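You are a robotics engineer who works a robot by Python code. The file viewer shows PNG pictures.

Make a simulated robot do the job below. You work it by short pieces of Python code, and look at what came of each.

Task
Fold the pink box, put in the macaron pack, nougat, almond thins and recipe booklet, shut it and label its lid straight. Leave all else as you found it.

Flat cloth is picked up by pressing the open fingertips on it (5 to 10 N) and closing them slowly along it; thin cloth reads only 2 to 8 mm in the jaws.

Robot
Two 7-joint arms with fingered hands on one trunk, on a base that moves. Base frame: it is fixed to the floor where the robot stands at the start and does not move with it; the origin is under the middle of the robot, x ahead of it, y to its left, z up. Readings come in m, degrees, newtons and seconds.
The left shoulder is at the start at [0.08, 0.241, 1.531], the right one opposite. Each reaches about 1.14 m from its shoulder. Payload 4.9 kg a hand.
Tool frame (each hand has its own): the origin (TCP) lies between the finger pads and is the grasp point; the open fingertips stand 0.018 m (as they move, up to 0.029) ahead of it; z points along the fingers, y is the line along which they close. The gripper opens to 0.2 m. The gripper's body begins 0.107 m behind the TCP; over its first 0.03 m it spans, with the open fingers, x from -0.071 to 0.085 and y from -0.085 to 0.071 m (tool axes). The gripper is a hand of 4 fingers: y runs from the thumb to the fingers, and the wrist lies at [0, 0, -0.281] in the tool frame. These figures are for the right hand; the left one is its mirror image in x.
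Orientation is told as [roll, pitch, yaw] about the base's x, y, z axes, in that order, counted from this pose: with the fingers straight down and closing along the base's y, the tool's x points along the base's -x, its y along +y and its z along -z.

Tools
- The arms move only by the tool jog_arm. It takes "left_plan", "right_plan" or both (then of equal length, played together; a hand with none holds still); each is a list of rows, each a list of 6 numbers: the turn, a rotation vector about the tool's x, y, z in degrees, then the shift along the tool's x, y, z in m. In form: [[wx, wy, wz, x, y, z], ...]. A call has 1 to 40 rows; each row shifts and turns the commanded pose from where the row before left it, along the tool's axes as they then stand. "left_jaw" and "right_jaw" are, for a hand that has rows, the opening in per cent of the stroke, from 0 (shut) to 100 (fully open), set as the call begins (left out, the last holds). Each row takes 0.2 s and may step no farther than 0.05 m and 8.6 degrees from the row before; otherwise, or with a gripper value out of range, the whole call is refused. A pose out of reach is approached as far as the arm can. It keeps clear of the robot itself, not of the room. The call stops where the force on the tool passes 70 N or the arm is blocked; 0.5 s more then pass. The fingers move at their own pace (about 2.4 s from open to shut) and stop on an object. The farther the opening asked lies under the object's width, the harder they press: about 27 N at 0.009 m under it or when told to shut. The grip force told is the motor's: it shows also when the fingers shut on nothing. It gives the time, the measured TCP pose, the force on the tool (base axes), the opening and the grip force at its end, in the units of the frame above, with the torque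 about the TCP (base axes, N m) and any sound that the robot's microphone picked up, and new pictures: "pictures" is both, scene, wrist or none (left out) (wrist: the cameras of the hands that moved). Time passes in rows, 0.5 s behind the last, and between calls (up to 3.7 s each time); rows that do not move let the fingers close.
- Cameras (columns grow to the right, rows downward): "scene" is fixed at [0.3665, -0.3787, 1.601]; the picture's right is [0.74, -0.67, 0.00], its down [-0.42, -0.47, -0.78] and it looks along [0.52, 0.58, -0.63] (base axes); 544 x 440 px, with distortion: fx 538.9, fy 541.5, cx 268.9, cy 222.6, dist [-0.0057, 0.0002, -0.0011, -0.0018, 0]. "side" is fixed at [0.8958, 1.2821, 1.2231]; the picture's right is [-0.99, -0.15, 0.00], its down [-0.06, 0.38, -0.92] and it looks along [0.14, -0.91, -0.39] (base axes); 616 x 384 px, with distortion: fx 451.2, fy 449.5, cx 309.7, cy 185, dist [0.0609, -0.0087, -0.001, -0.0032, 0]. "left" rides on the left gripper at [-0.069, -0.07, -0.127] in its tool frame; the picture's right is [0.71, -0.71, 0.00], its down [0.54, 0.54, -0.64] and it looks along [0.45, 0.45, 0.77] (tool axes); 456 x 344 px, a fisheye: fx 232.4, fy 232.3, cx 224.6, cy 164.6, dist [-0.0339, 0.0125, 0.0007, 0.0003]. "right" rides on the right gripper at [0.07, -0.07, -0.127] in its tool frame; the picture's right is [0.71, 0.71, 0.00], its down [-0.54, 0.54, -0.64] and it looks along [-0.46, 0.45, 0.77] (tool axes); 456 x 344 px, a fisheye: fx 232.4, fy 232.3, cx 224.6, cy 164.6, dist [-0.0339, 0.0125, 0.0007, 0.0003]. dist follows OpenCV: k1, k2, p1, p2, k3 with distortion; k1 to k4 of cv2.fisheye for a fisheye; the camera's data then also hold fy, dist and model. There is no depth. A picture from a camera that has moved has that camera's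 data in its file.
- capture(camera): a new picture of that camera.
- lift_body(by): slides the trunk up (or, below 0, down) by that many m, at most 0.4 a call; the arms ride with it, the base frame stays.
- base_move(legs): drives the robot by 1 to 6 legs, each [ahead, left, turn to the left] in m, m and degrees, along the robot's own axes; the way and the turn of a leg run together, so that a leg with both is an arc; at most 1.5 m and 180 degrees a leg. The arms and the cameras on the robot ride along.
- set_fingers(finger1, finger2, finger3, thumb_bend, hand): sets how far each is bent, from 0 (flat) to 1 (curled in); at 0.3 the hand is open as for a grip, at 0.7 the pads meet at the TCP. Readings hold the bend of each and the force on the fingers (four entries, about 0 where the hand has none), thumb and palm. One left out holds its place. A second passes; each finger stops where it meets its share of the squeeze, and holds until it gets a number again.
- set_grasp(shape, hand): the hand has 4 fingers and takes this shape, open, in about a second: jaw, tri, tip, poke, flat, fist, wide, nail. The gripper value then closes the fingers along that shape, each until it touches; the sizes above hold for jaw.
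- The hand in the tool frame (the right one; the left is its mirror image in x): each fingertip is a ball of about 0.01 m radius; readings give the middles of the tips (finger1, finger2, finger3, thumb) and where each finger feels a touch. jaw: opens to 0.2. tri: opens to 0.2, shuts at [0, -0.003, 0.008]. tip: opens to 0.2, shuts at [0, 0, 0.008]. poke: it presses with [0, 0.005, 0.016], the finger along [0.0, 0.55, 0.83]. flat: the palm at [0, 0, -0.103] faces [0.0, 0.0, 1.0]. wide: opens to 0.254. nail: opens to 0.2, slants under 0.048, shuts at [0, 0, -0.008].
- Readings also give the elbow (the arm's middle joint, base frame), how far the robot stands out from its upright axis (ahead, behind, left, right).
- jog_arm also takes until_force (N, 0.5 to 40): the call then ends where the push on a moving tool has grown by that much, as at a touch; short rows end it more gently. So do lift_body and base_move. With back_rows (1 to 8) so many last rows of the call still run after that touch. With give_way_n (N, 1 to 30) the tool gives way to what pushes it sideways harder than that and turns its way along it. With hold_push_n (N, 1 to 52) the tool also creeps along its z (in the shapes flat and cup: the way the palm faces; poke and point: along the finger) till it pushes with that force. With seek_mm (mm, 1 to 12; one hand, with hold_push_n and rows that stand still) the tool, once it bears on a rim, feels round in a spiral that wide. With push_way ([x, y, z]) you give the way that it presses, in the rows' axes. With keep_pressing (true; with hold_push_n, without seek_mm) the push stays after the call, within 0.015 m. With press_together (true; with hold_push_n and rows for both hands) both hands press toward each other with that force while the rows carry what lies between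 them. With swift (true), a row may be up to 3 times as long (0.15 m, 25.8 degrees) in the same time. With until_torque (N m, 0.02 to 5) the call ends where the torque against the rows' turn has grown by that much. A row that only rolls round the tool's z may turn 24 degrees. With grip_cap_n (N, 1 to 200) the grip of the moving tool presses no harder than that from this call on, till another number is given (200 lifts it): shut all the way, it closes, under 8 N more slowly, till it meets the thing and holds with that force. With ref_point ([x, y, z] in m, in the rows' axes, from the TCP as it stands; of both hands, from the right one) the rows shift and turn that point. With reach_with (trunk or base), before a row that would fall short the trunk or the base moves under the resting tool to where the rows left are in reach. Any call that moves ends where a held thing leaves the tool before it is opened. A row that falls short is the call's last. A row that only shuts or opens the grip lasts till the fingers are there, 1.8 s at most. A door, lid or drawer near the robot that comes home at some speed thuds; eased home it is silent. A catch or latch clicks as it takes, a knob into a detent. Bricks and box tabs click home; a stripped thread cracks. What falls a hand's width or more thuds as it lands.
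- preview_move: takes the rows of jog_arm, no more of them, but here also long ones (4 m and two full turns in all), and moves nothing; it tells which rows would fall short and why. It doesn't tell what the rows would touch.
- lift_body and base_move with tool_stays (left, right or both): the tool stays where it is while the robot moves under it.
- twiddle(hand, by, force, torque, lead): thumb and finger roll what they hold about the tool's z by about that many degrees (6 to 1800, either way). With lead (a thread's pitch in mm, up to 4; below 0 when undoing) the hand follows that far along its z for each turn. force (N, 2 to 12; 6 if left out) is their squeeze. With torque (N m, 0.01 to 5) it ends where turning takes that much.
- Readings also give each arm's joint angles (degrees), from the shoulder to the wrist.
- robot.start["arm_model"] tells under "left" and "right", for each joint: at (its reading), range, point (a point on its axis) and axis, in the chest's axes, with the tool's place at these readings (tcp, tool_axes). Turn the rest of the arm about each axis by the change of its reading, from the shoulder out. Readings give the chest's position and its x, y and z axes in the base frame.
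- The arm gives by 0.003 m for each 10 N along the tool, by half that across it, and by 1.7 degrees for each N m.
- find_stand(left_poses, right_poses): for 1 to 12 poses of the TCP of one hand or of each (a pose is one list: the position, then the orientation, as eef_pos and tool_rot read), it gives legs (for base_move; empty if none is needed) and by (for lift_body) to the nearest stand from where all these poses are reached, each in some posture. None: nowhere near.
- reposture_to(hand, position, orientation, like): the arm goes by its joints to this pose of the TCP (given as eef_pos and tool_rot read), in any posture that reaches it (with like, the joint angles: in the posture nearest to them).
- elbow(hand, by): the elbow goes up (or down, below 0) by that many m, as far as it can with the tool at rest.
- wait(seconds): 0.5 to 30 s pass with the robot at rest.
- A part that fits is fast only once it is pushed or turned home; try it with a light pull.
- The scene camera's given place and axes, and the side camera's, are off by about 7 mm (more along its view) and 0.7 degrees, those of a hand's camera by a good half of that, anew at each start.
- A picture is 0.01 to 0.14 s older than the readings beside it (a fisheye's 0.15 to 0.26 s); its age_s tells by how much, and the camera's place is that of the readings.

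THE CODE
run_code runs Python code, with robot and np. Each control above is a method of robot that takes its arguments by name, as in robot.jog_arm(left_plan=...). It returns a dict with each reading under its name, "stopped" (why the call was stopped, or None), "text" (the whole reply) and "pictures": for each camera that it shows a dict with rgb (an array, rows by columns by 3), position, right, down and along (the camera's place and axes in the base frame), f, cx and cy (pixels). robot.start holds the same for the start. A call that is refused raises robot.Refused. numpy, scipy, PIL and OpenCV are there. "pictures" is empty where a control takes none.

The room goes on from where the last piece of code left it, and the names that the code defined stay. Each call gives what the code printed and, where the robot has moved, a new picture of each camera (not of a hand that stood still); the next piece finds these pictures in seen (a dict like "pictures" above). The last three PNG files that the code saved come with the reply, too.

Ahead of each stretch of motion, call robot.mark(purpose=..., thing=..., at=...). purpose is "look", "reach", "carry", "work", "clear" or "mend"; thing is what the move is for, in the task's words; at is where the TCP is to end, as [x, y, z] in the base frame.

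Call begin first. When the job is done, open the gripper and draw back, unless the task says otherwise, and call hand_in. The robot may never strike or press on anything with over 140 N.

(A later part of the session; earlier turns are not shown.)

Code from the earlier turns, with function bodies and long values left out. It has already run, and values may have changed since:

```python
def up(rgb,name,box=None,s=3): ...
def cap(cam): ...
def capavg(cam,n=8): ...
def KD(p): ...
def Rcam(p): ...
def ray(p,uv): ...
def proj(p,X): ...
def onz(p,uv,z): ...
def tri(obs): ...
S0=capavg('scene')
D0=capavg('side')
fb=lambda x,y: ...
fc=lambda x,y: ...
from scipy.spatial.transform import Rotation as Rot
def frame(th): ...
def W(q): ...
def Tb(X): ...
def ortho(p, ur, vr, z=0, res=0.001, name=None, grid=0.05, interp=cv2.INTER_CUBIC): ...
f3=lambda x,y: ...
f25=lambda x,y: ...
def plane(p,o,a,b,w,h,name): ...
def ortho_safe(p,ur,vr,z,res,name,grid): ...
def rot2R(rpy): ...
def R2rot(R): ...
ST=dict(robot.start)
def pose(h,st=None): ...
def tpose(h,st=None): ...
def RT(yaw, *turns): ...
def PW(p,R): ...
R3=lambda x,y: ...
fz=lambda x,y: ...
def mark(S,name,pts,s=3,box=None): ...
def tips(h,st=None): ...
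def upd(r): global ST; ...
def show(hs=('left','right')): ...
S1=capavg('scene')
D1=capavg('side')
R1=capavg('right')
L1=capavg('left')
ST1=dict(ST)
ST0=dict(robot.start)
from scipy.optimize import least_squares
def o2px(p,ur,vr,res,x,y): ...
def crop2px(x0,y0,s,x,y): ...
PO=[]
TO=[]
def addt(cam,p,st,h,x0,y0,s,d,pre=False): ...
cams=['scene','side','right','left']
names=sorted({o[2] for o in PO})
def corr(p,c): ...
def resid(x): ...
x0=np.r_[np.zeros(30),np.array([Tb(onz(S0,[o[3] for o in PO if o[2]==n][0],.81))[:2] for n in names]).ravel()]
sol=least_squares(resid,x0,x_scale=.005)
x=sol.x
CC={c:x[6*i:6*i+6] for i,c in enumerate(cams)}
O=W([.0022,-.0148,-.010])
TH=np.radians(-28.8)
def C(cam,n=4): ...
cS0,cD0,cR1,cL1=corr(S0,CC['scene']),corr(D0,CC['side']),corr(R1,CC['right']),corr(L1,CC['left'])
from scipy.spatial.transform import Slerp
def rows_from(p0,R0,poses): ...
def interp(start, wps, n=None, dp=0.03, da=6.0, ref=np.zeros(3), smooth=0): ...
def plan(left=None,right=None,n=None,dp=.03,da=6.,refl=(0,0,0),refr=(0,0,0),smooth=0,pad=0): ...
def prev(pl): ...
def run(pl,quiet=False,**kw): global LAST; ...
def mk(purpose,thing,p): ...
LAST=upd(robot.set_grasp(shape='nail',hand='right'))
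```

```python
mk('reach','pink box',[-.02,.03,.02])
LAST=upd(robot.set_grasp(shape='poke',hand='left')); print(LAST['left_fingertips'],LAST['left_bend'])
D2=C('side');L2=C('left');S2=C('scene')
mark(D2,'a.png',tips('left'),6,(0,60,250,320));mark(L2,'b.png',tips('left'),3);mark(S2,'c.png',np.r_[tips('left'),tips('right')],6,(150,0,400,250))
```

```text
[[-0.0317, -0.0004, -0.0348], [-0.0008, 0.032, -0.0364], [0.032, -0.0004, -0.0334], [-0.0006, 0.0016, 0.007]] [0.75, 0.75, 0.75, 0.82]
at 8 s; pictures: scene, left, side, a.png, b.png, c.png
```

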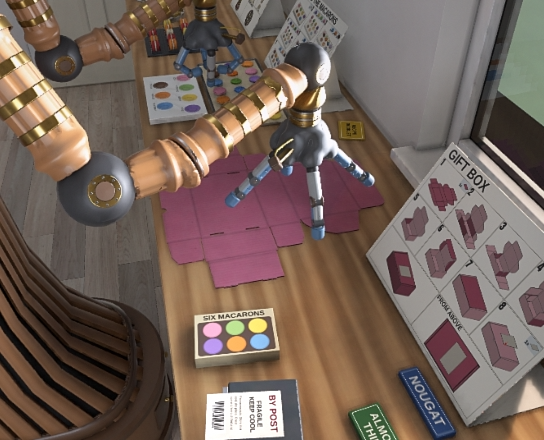

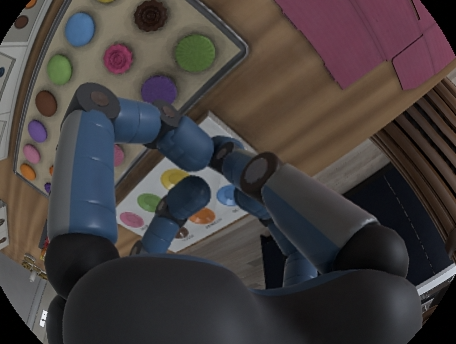

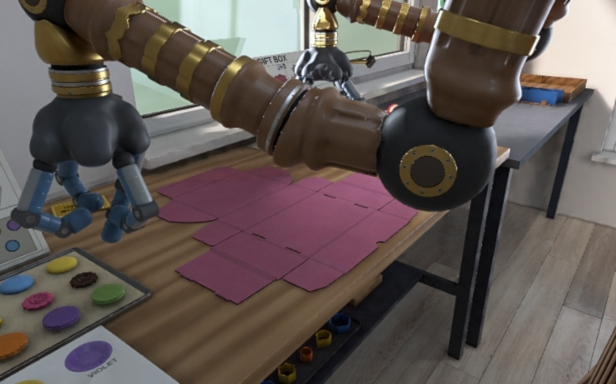

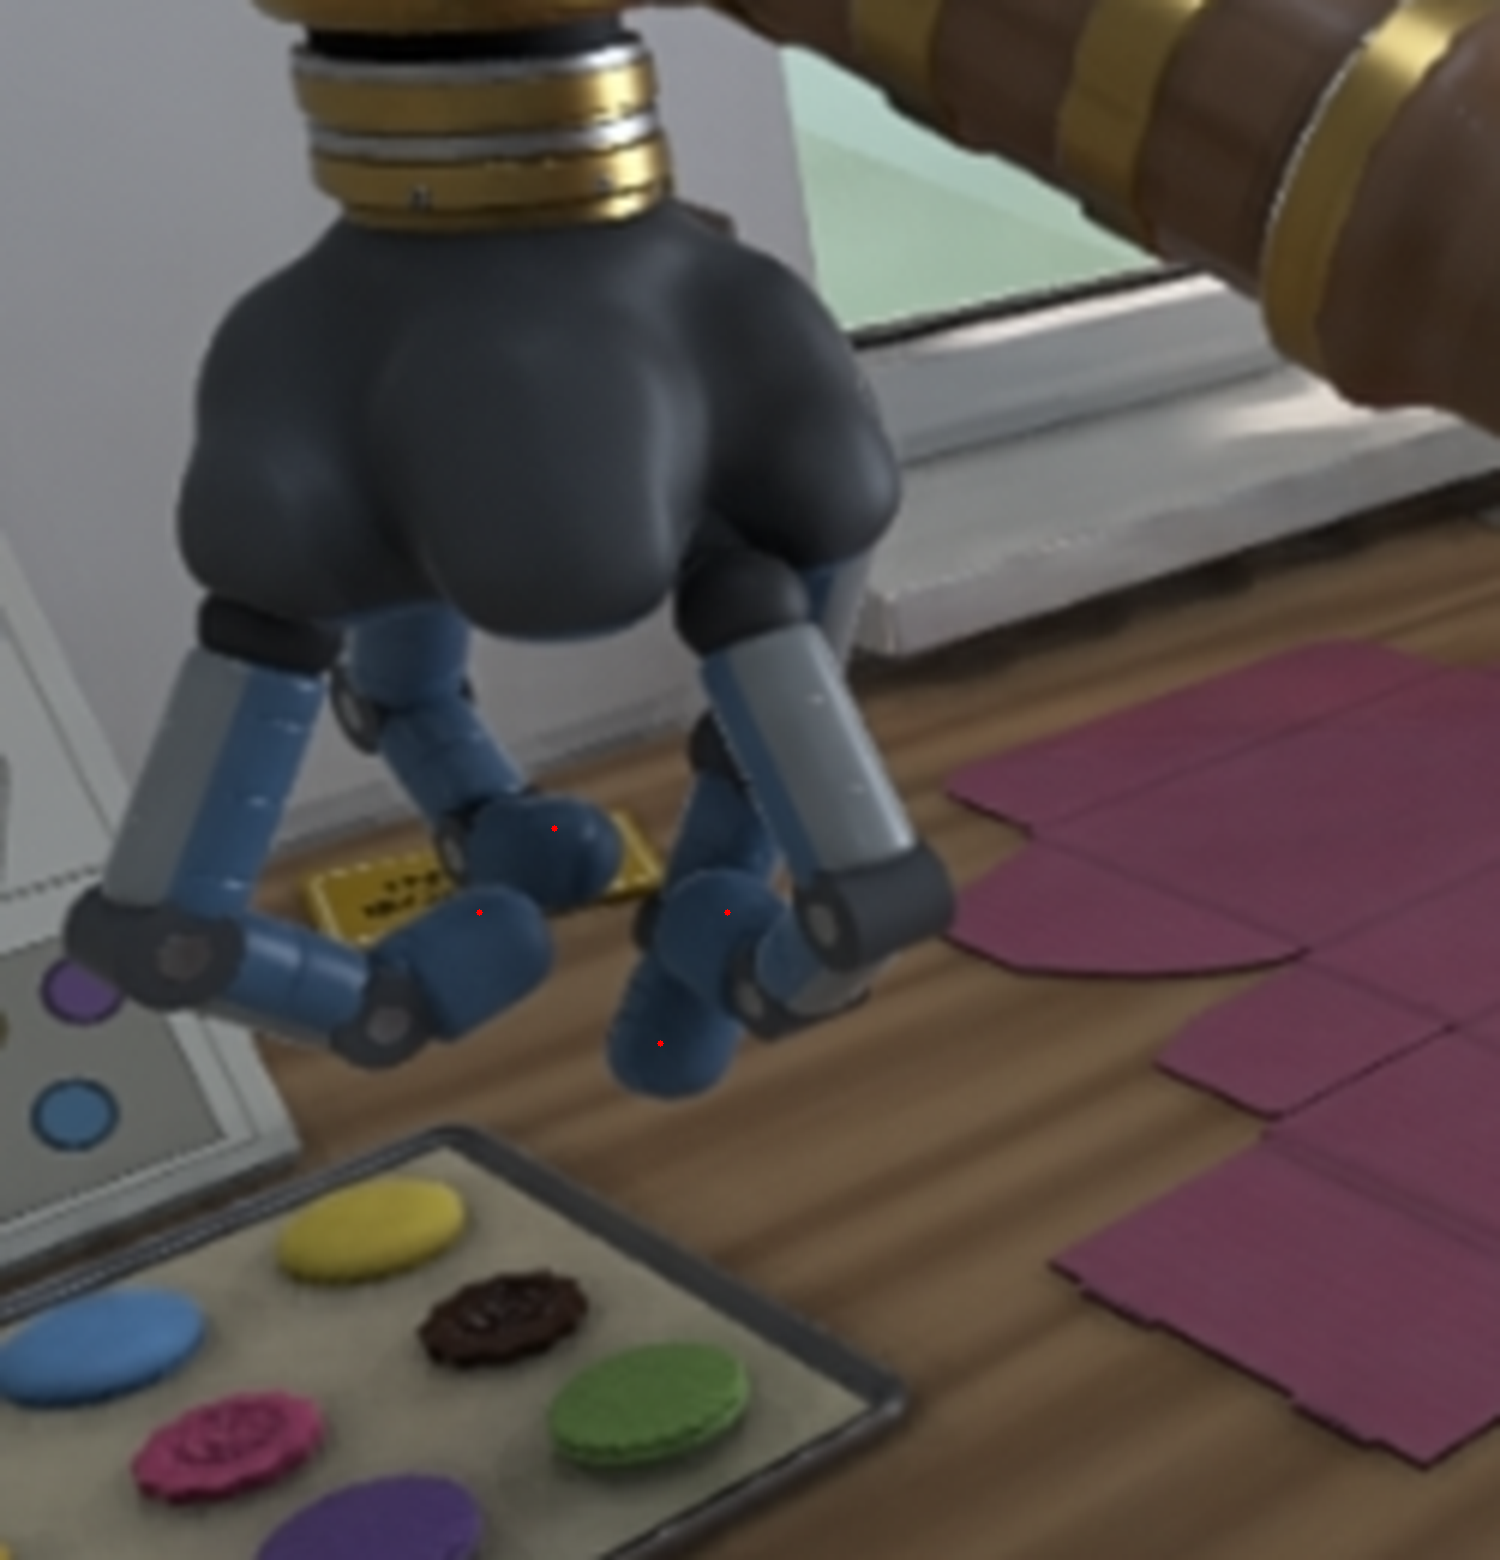

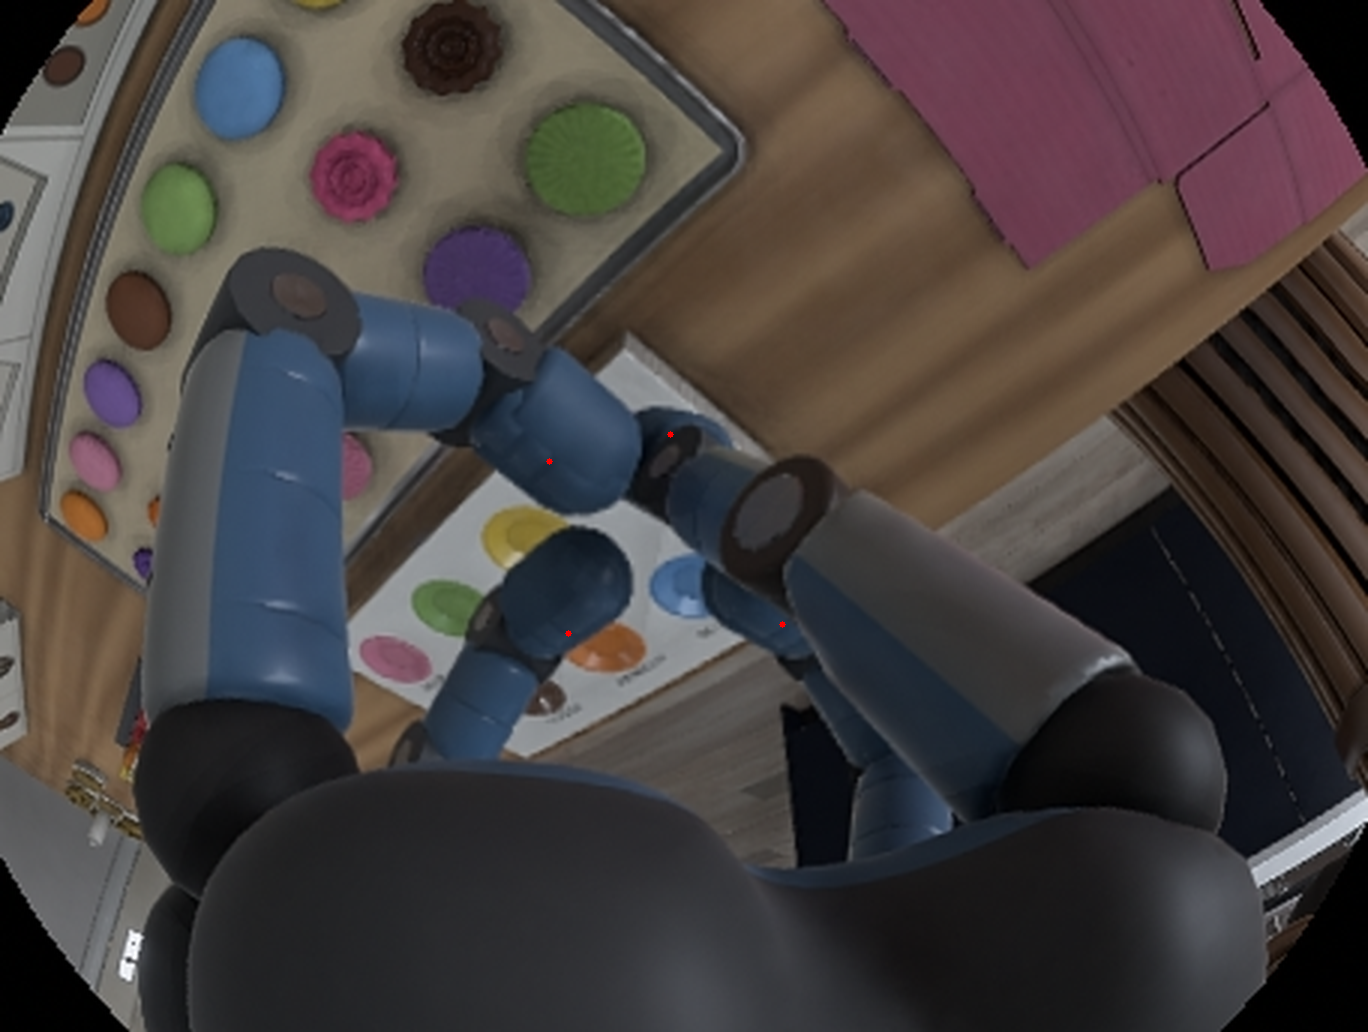

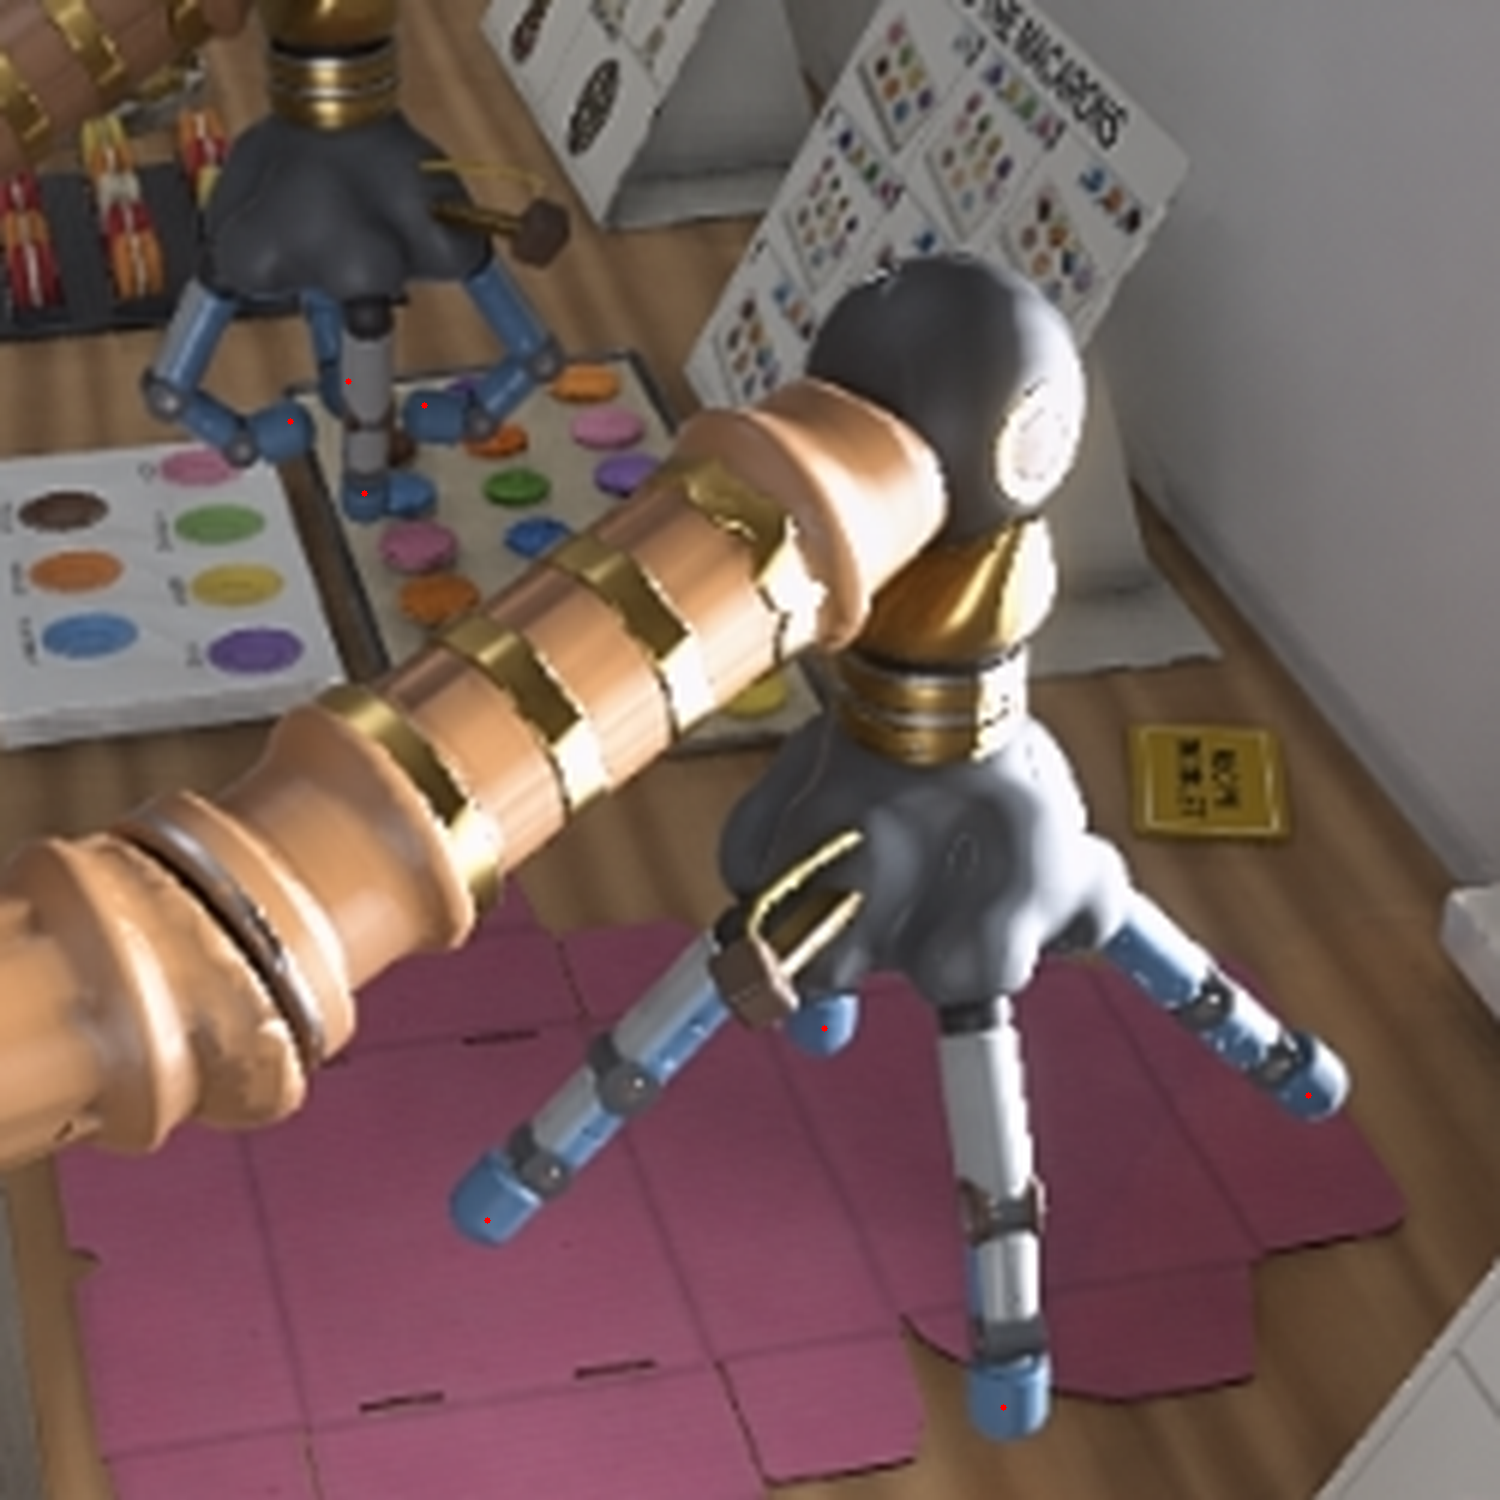

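```python
# finger joints from the pictures
def on_tool_plane(p,uv,h,st,x):
    pp,R=pose(h,st); d=ray(p,uv); n=R[:,0]; t=((pp+x*n-p['position'])@n)/(d@n); return R.T@(p['position']+t*d-pp)
cD1=corr(D1,CC['side'])
for nm,pic,pts in (('poke',D2,[(265,630),(185,957),(390,1020),(500,945)]),('open',cD1,[(265,630),(150,952),(120,1170),(88,1275)])):
    print(nm,[on_tool_plane(pic,crop2px(0,60,6,*q),'left',ST,x)[1:] for q,x in zip(pts,(0,.012,.011,0))])
RL1=RT(-45,('v',-45),('z',-20)); RR1=RT(0,('u',10))
pl=plan(left=[(np.array([-.0,.16,.11]),RT(-30,('v',-28),('z',-12))),(np.array([-.03,.015,.04]),RL1)],right=[(np.array([.232,-.168,.035]),RR1)],smooth=2)
print(len(pl['left']),prev(pl))
```

```text
poke [array([ 0.058 , -0.1046]), array([ 0.0881, -0.0532]), array([ 0.0573, -0.0266]), array([ 0.0297, -0.0283])]
open [array([ 0.058 , -0.1046]), array([ 0.0931, -0.0563]), array([ 0.106 , -0.0172]), array([0.1117, 0.0064])]
14 every row is in reach
left fingertips at the last pose, as now bent (base frame): [[0.96, 0.494, 0.881], [0.994, 0.525, 0.882], [0.974, 0.548, 0.849], [0.988, 0.499, 0.837]]
right fingertips at the last pose, as now bent (base frame): [[0.995, 0.284, 0.849], [1.177, 0.311, 0.848], [1.251, 0.143, 0.85], [1.073, 0.122, 0.81]]
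at 8 s; pictures: scene, side
```

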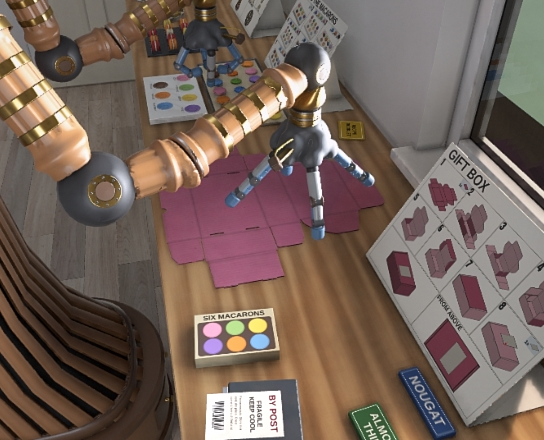

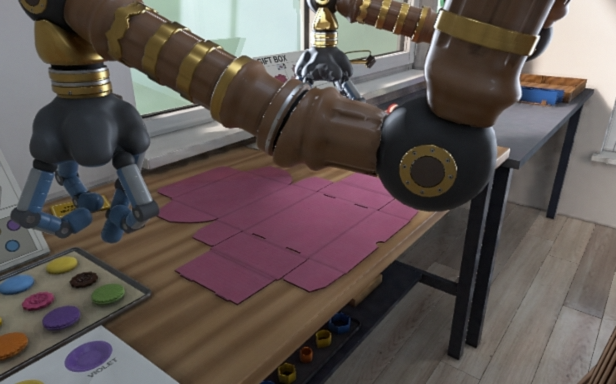

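```python
LAST=upd(robot.set_grasp(shape='jaw',hand='left'))
pl=plan(left=[(np.array([-.0,.16,.115]),RT(-30,('v',-28),('z',-12))),(np.array([-.03,.015,.042]),RL1)],right=[(np.array([.232,-.168,.035]),RR1)],smooth=2,n=17)
mk('reach','pink box',[.232,-.168,.035])
run(pl,left_jaw=0,right_jaw=22)
print(ST['left_fingertips'],ST['right_fingertips'],ST['right_bend'])
R3_=C('right');S3=C('scene');L3=C('left')
mark(R3_,'a.png',tips('right'),3);mark(S3,'b.png',np.r_[tips('left'),tips('right')],6,(200,80,450,300));mark(L3,'c.png',tips('left'),3)
```

```text
>> ["left joints allow a turn about the tool's z of: [280.0, -30.0]", "right joints allow a turn about the tool's z of: [260.0, -110.0]"]
t 13.4 stopped: None | sound: []
left p [-0.0315  0.0136  0.043 ] z [ 0.664 -0.243 -0.707] y [0.713 0.492 0.5  ] F [0.3 0.3 0.7] w 0.0711 ff [0.0, 0.0, 0.0, 0.0, 0.0, 0.1] q [-7.0, -25.4, -17.4, 110.8, -10.8, -41.4, 49.7]
right p [ 0.2324 -0.1681  0.0353] z [-0.002  0.17  -0.985] y [-0.001  0.985  0.17 ] F [-0.5 -0.7 -0.3] w 0.0433 ff [0.1, 0.0, 0.0, 0.0, 0.0, 0.0] q [27.0, 38.2, -58.2, 60.3, 41.1, -80.4, -70.3]
 err left [-1.5 -1.4  1. ] 0.1
 err right [ 0.4 -0.1  0.3] 0.2
[[-0.0456, -0.0006, 0.0086], [0.0002, 0.0456, 0.0083], [0.0442, -0.0002, 0.0075], [-0.0006, -0.0452, 0.008]] [[0.144, 0.0003, -0.0104], [-0.0003, 0.0321, -0.0073], [-0.1447, 0.0001, -0.0114], [-0.0005, -0.0321, -0.0083]] [0.0, 0.66, 0.0, 0.56]
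at 15 s; pictures: scene, right, left, side, a.png, b.png, c.png
```

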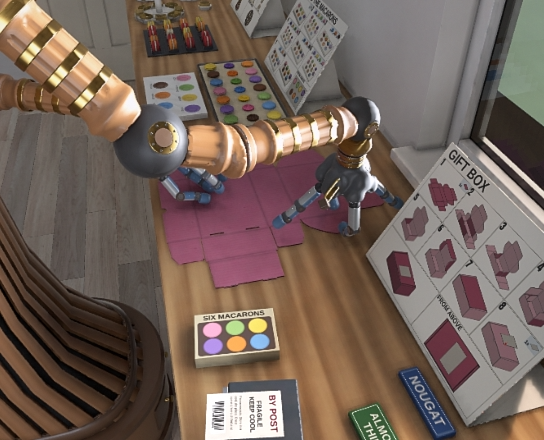

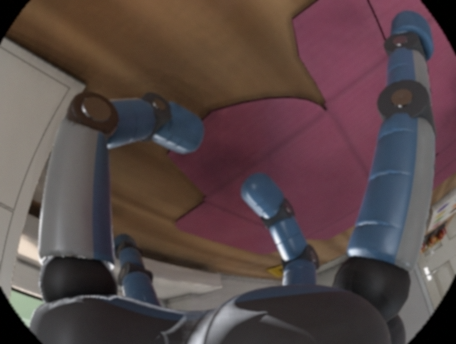

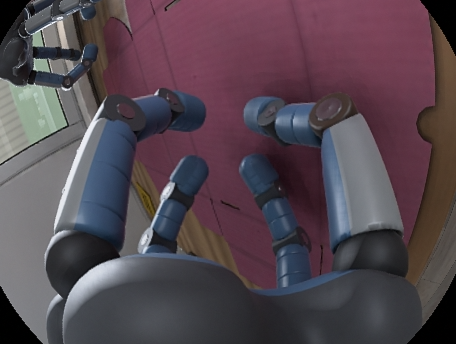

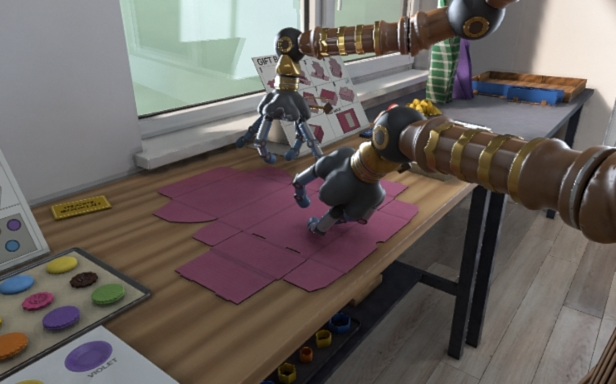

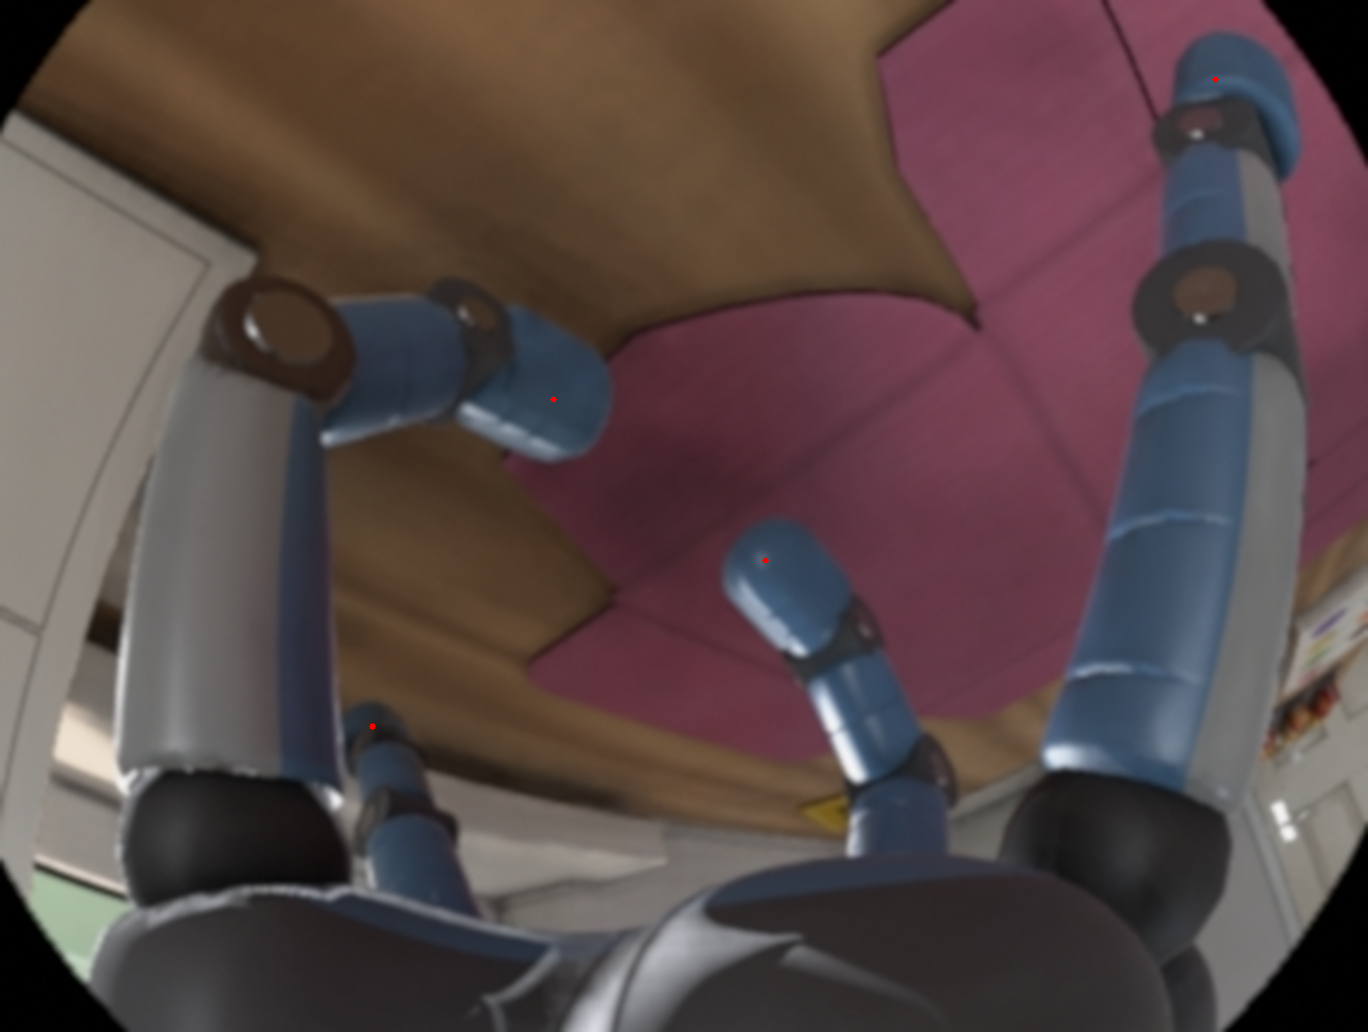

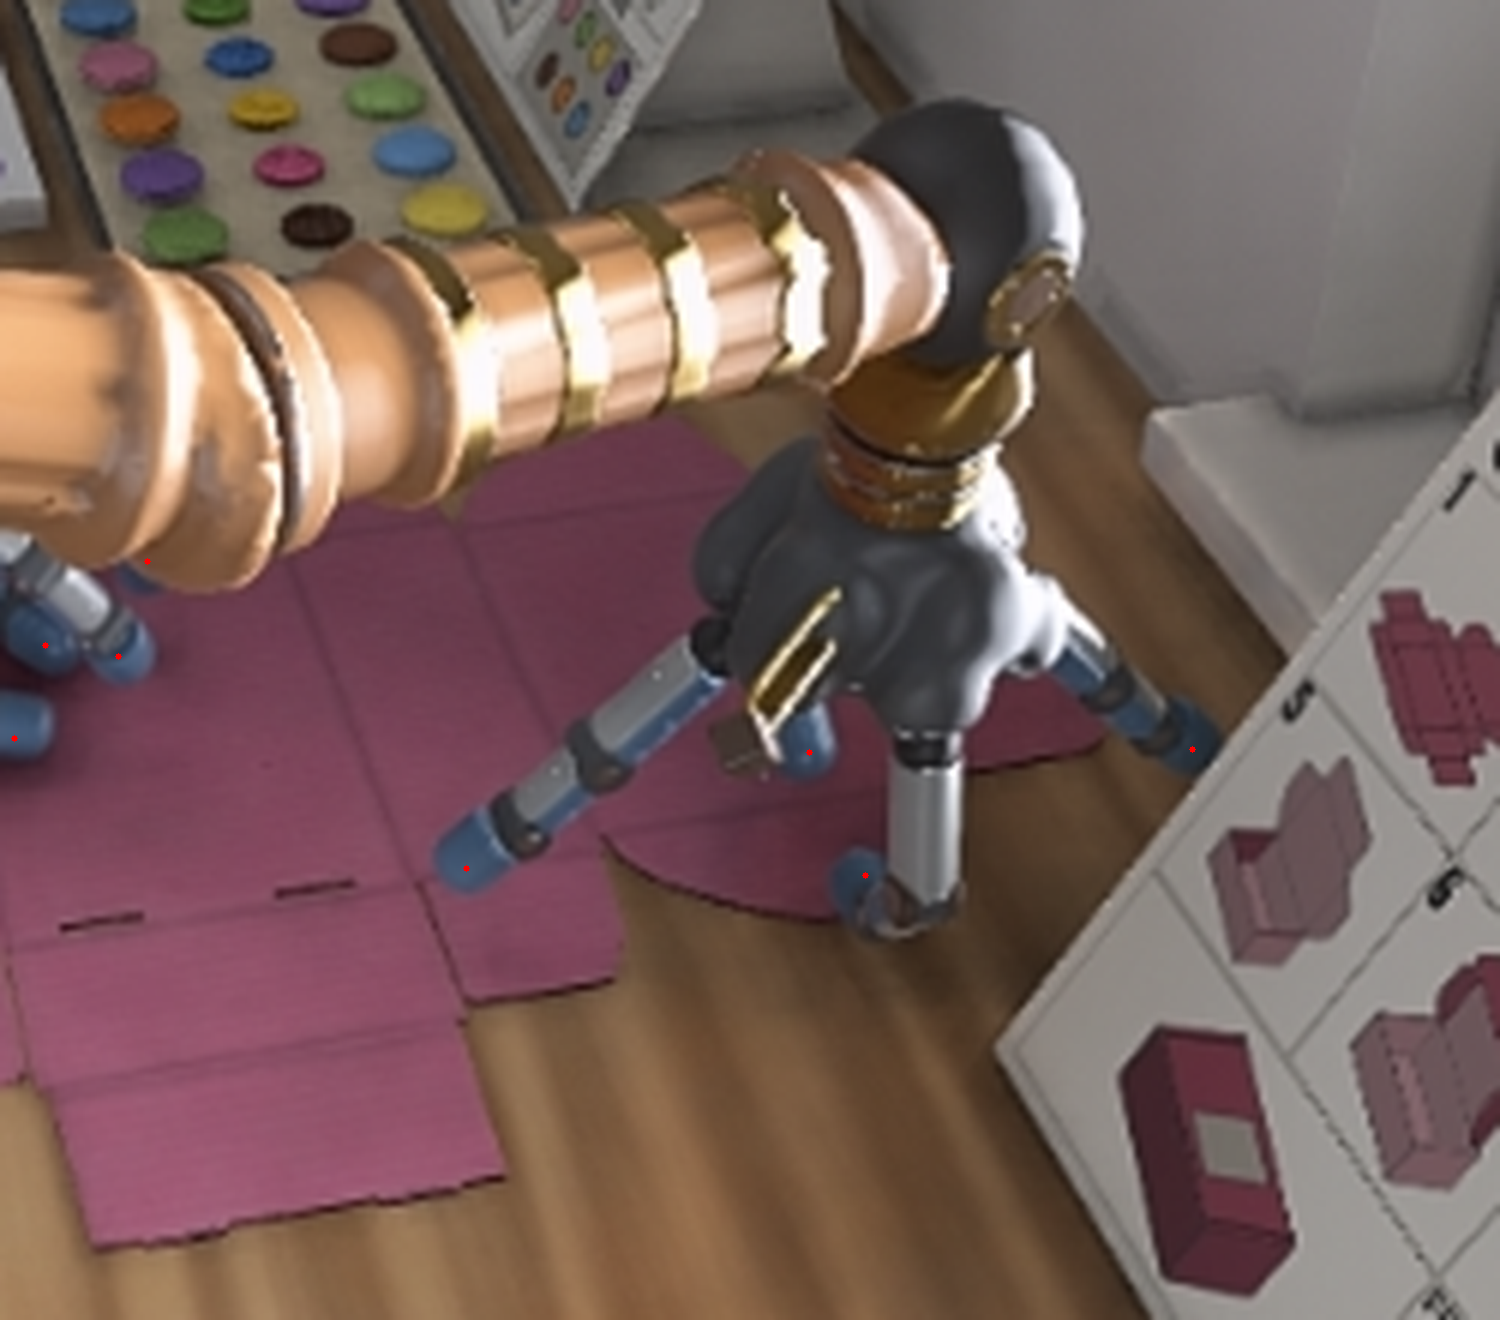

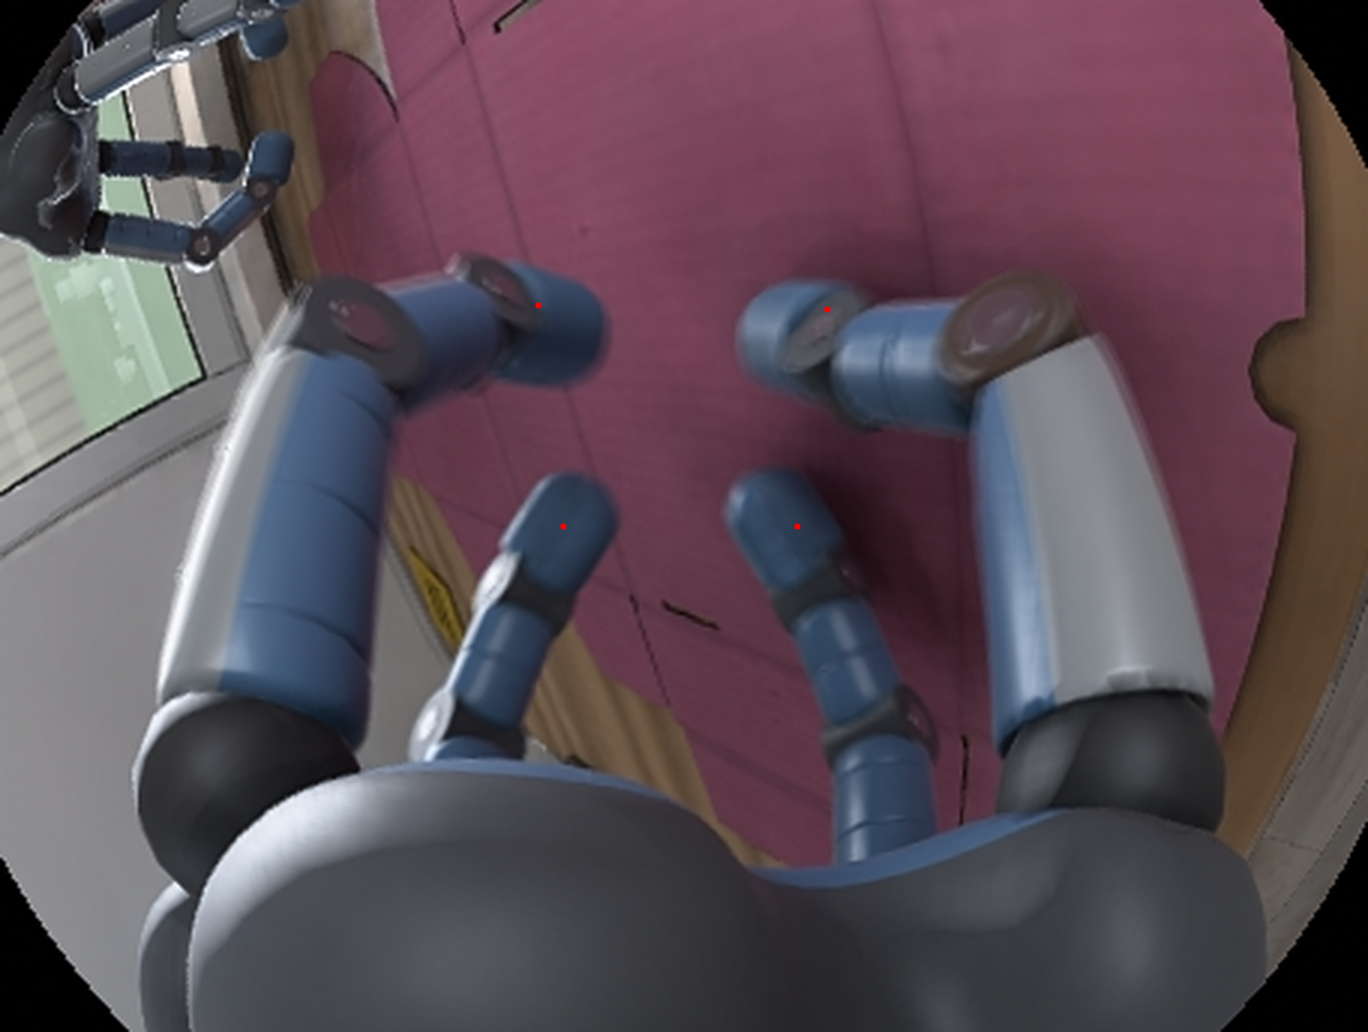

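```python
for nm,q,x in (('tPIP',(287,327),.012),('tDIP',(478,315),.011),('t ball',(560,408),0),('t end',(603,425),0),('fPIP',(935,770),.012),('fDIP',(865,630),.011),('f ball',(775,570),0),('f end',(755,528),0)):
    print(nm,on_tool_plane(R3_,crop2px(0,0,3,*q),'right',ST,x)[1:])
L3b=C('left'); up(L3b['rgb'],'a.png',(0,0,130,110),10); up(C('side')['rgb'],'b.png',(220,80,420,250),7)
```

```text
tPIP [-0.0771 -0.0552]
tDIP [-0.0557 -0.0214]
t ball [-0.0303 -0.0103]
t end [-0.0196 -0.005 ]
fPIP [ 0.0723 -0.0561]
fDIP [ 0.0533 -0.024 ]
f ball [ 0.0353 -0.0087]
f end [0.0292 0.0015]
at 16 s; pictures: a.png, b.png
```

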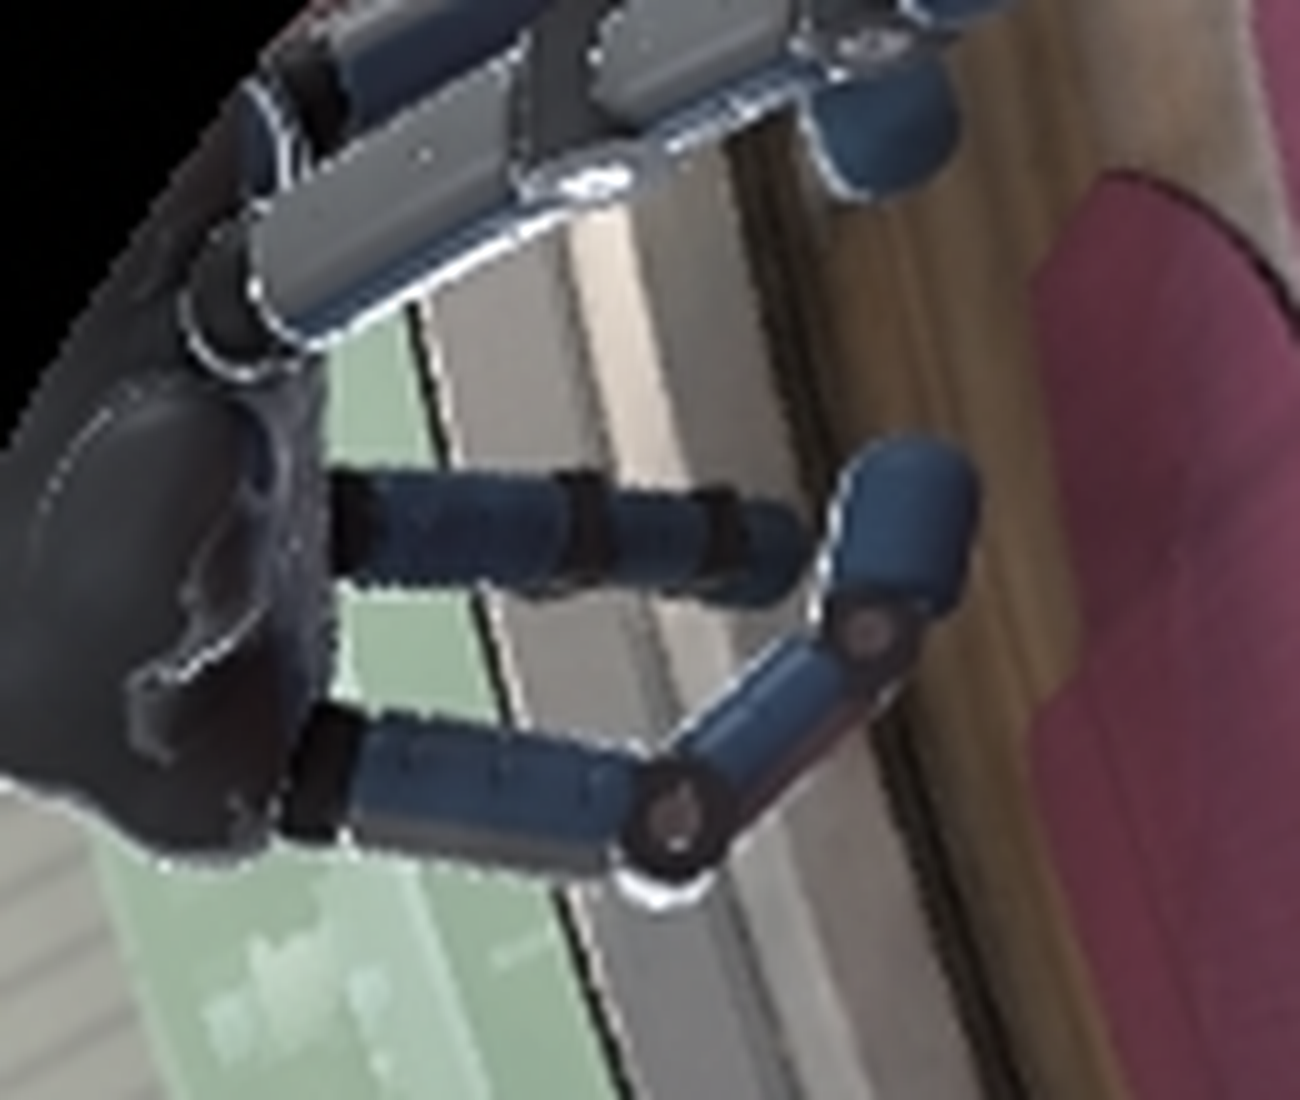

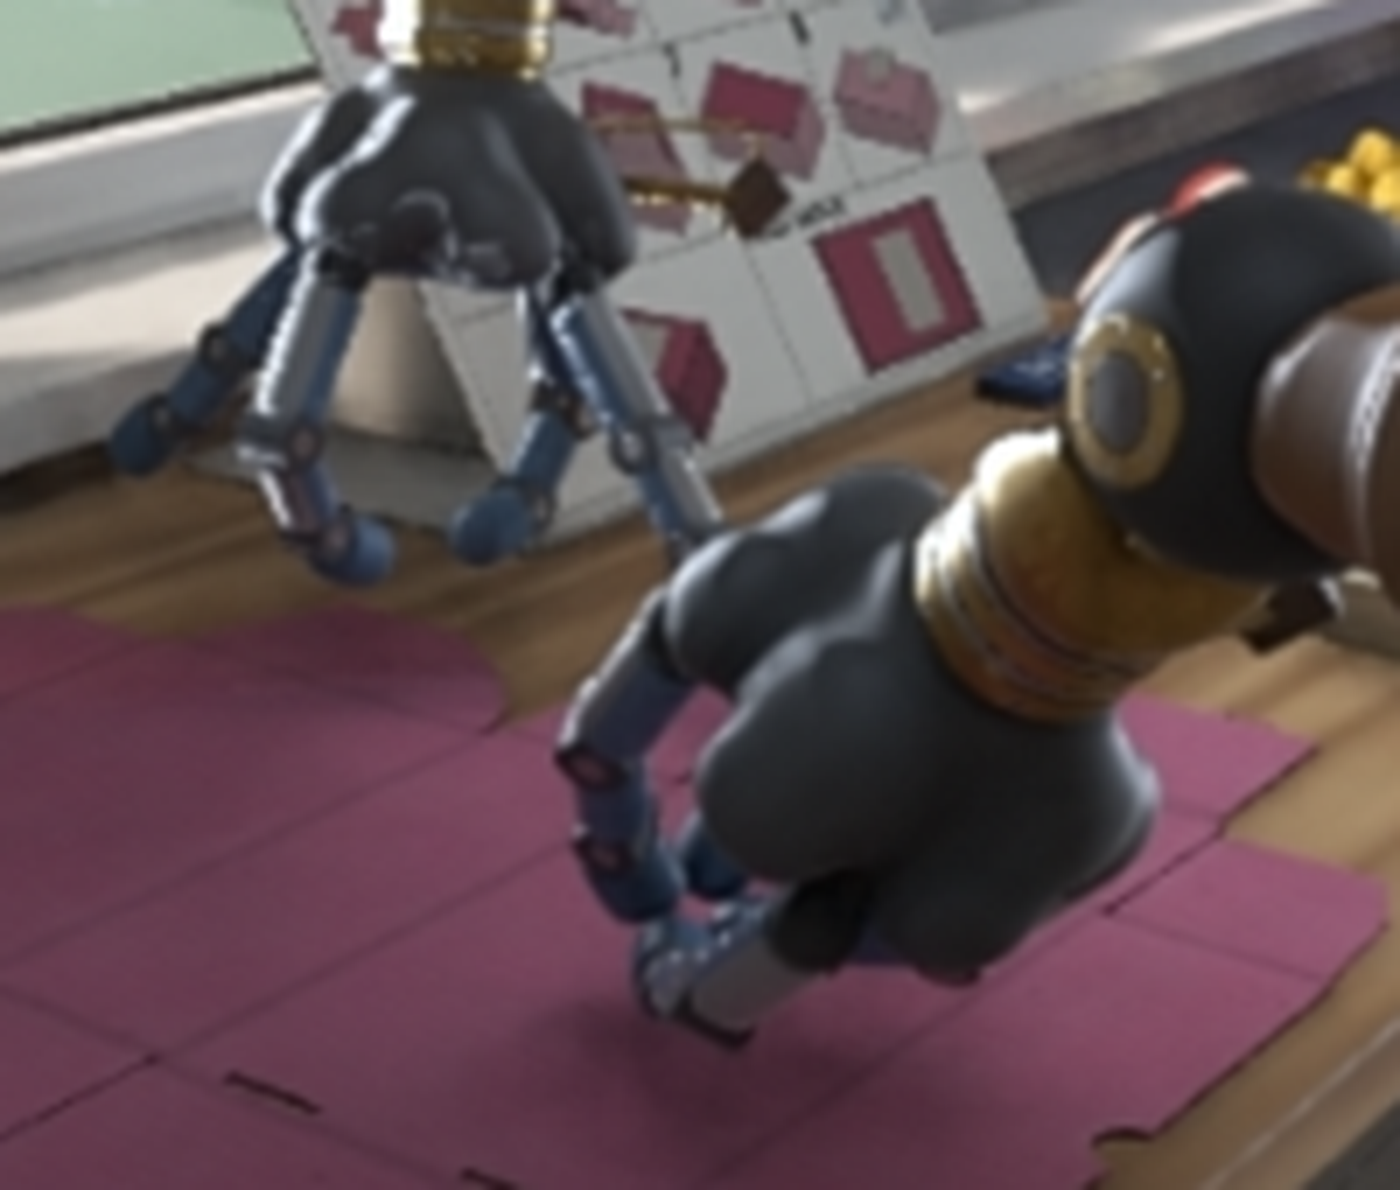

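```python
def down_way(h,d=(0,0,-1)):
    return [float(a) for a in tpose(h)[1].T@np.array(d,float)]
def still(h,n): 
    return {h:[tpose(h)]*n}
def shift(h,d,n):
    p,R=tpose(h); return {h:[(p+np.array(d,float)*(i+1)/n,R) for i in range(n)]}
mk('work','pink box',[-.03,.015,.025])
run(shift('left',[0,0,-.024],6),until_force=3)
print(ST['left_fingertips'])
```

```text
>> ["left joints allow a turn about the tool's z of: [280.0, -30.0]", "stopped in row 6 (left hand): the force on the tool changed by as much as was asked; the commanded pose now lies on the row's line, as far along as the tool got"]
t 17.4 stopped: stopped in row 6 (left hand): the force on the tool changed by as much as was asked; the commanded pose now lies on the row's line, as far along as the tool got | sound: []
left p [-0.0302  0.0145  0.024 ] z [ 0.664 -0.243 -0.707] y [0.713 0.492 0.5  ] F [-0.4  0.8  0.6] w 0.0 ff [0.1, 0.1, 0.0, 0.0, 0.0, 0.1] q [-6.7, -24.9, -17.4, 107.8, -10.9, -38.8, 49.9]
 err left [1.2 0.9 5. ] 0.0
[[-0.0093, 0.001, 0.0094], [0.0001, 0.0101, 0.0089], [0.0084, 0.0013, 0.0091], [-0.0004, -0.0085, 0.008]]
at 17 s; pictures: scene, left, side
```

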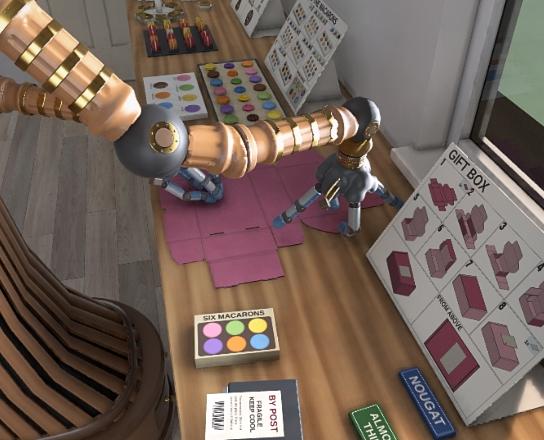

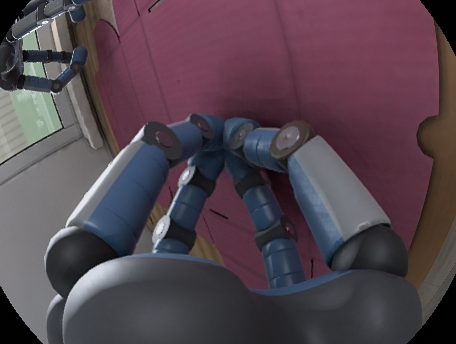

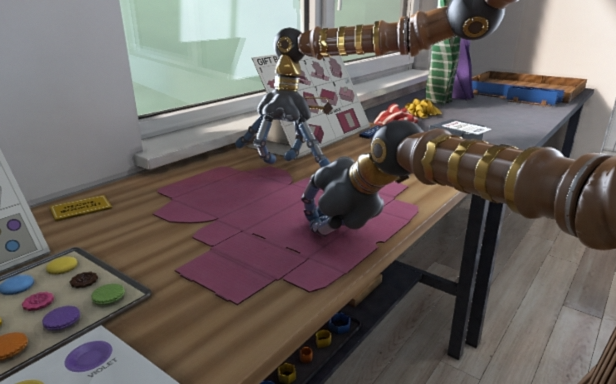

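```python
run(still('left',5),hold_push_n=12,push_way=down_way('left'),keep_pressing=True)
RR1=RT(0,('u',4))
mk('reach','pink box',[.232,-.170,.006])
run(plan(right=[(np.array([.232,-.170,.013]),RR1)],n=3),quiet=True)
run(shift('right',[0,0,-.014],5),until_force=2.5)
show(['left']);print(ST['right_fingertips'],ST['right_torque'])
```

```text
>> ["left joints allow a turn about the tool's z of: [280.0, -30.0]"]
t 18.6 stopped: None | sound: []
left p [-0.0306  0.0151  0.0233] z [ 0.669 -0.244 -0.703] y [0.71  0.492 0.505] F [-1.5 -1.  11.3] w 0.0 ff [0.1, 0.1, 0.0, 0.1, 0.0, 0.1] q [-6.6, -24.9, -17.4, 107.4, -11.0, -38.2, 49.9]
 err left [-0.3  0.6 -0.7] 0.4
>> ["right joints allow a turn about the tool's z of: [260.0, -110.0]"]
>> ["right joints allow a turn about the tool's z of: [260.0, -110.0]", "stopped in row 5 (right hand): the force on the tool changed by as much as was asked; the commanded pose now lies on the row's line, as far along as the tool got"]
t 21.2 stopped: stopped in row 5 (right hand): the force on the tool changed by as much as was asked; the commanded pose now lies on the row's line, as far along as the tool got | sound: []
right p [ 0.2312 -0.17    0.0037] z [-0.002  0.07  -0.998] y [-0.003  0.998  0.07 ] F [-0.9 -0.5  1.5] w 0.0434 ff [0.1, 0.0, 0.0, 0.1, 1.5, 0.0] q [22.9, 39.3, -59.5, 54.3, 37.4, -77.5, -68.1]
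 err right [-1.   0.4  3.9] 0.0
t 21.2 stopped: stopped in row 5 (right hand): the force on the tool changed by as much as was asked; the commanded pose now lies on the row's line, as far along as the tool got | sound: []
left p [-0.0305  0.0152  0.0233] z [ 0.669 -0.242 -0.703] y [0.709 0.493 0.505] F [-2.4 -1.2 11.3] w 0.0 ff [0.0, 0.1, 0.0, 0.1, 0.0, 0.0] q [-6.6, -24.9, -17.4, 107.4, -11.0, -38.2, 49.9]
[[0.144, 0.0003, -0.0104], [-0.0003, 0.0321, -0.0073], [-0.1447, 0.0001, -0.0114], [-0.0004, -0.0303, -0.0077]] [-0.05, 0.02, 0.0]
at 21 s; pictures: scene, right, side
```

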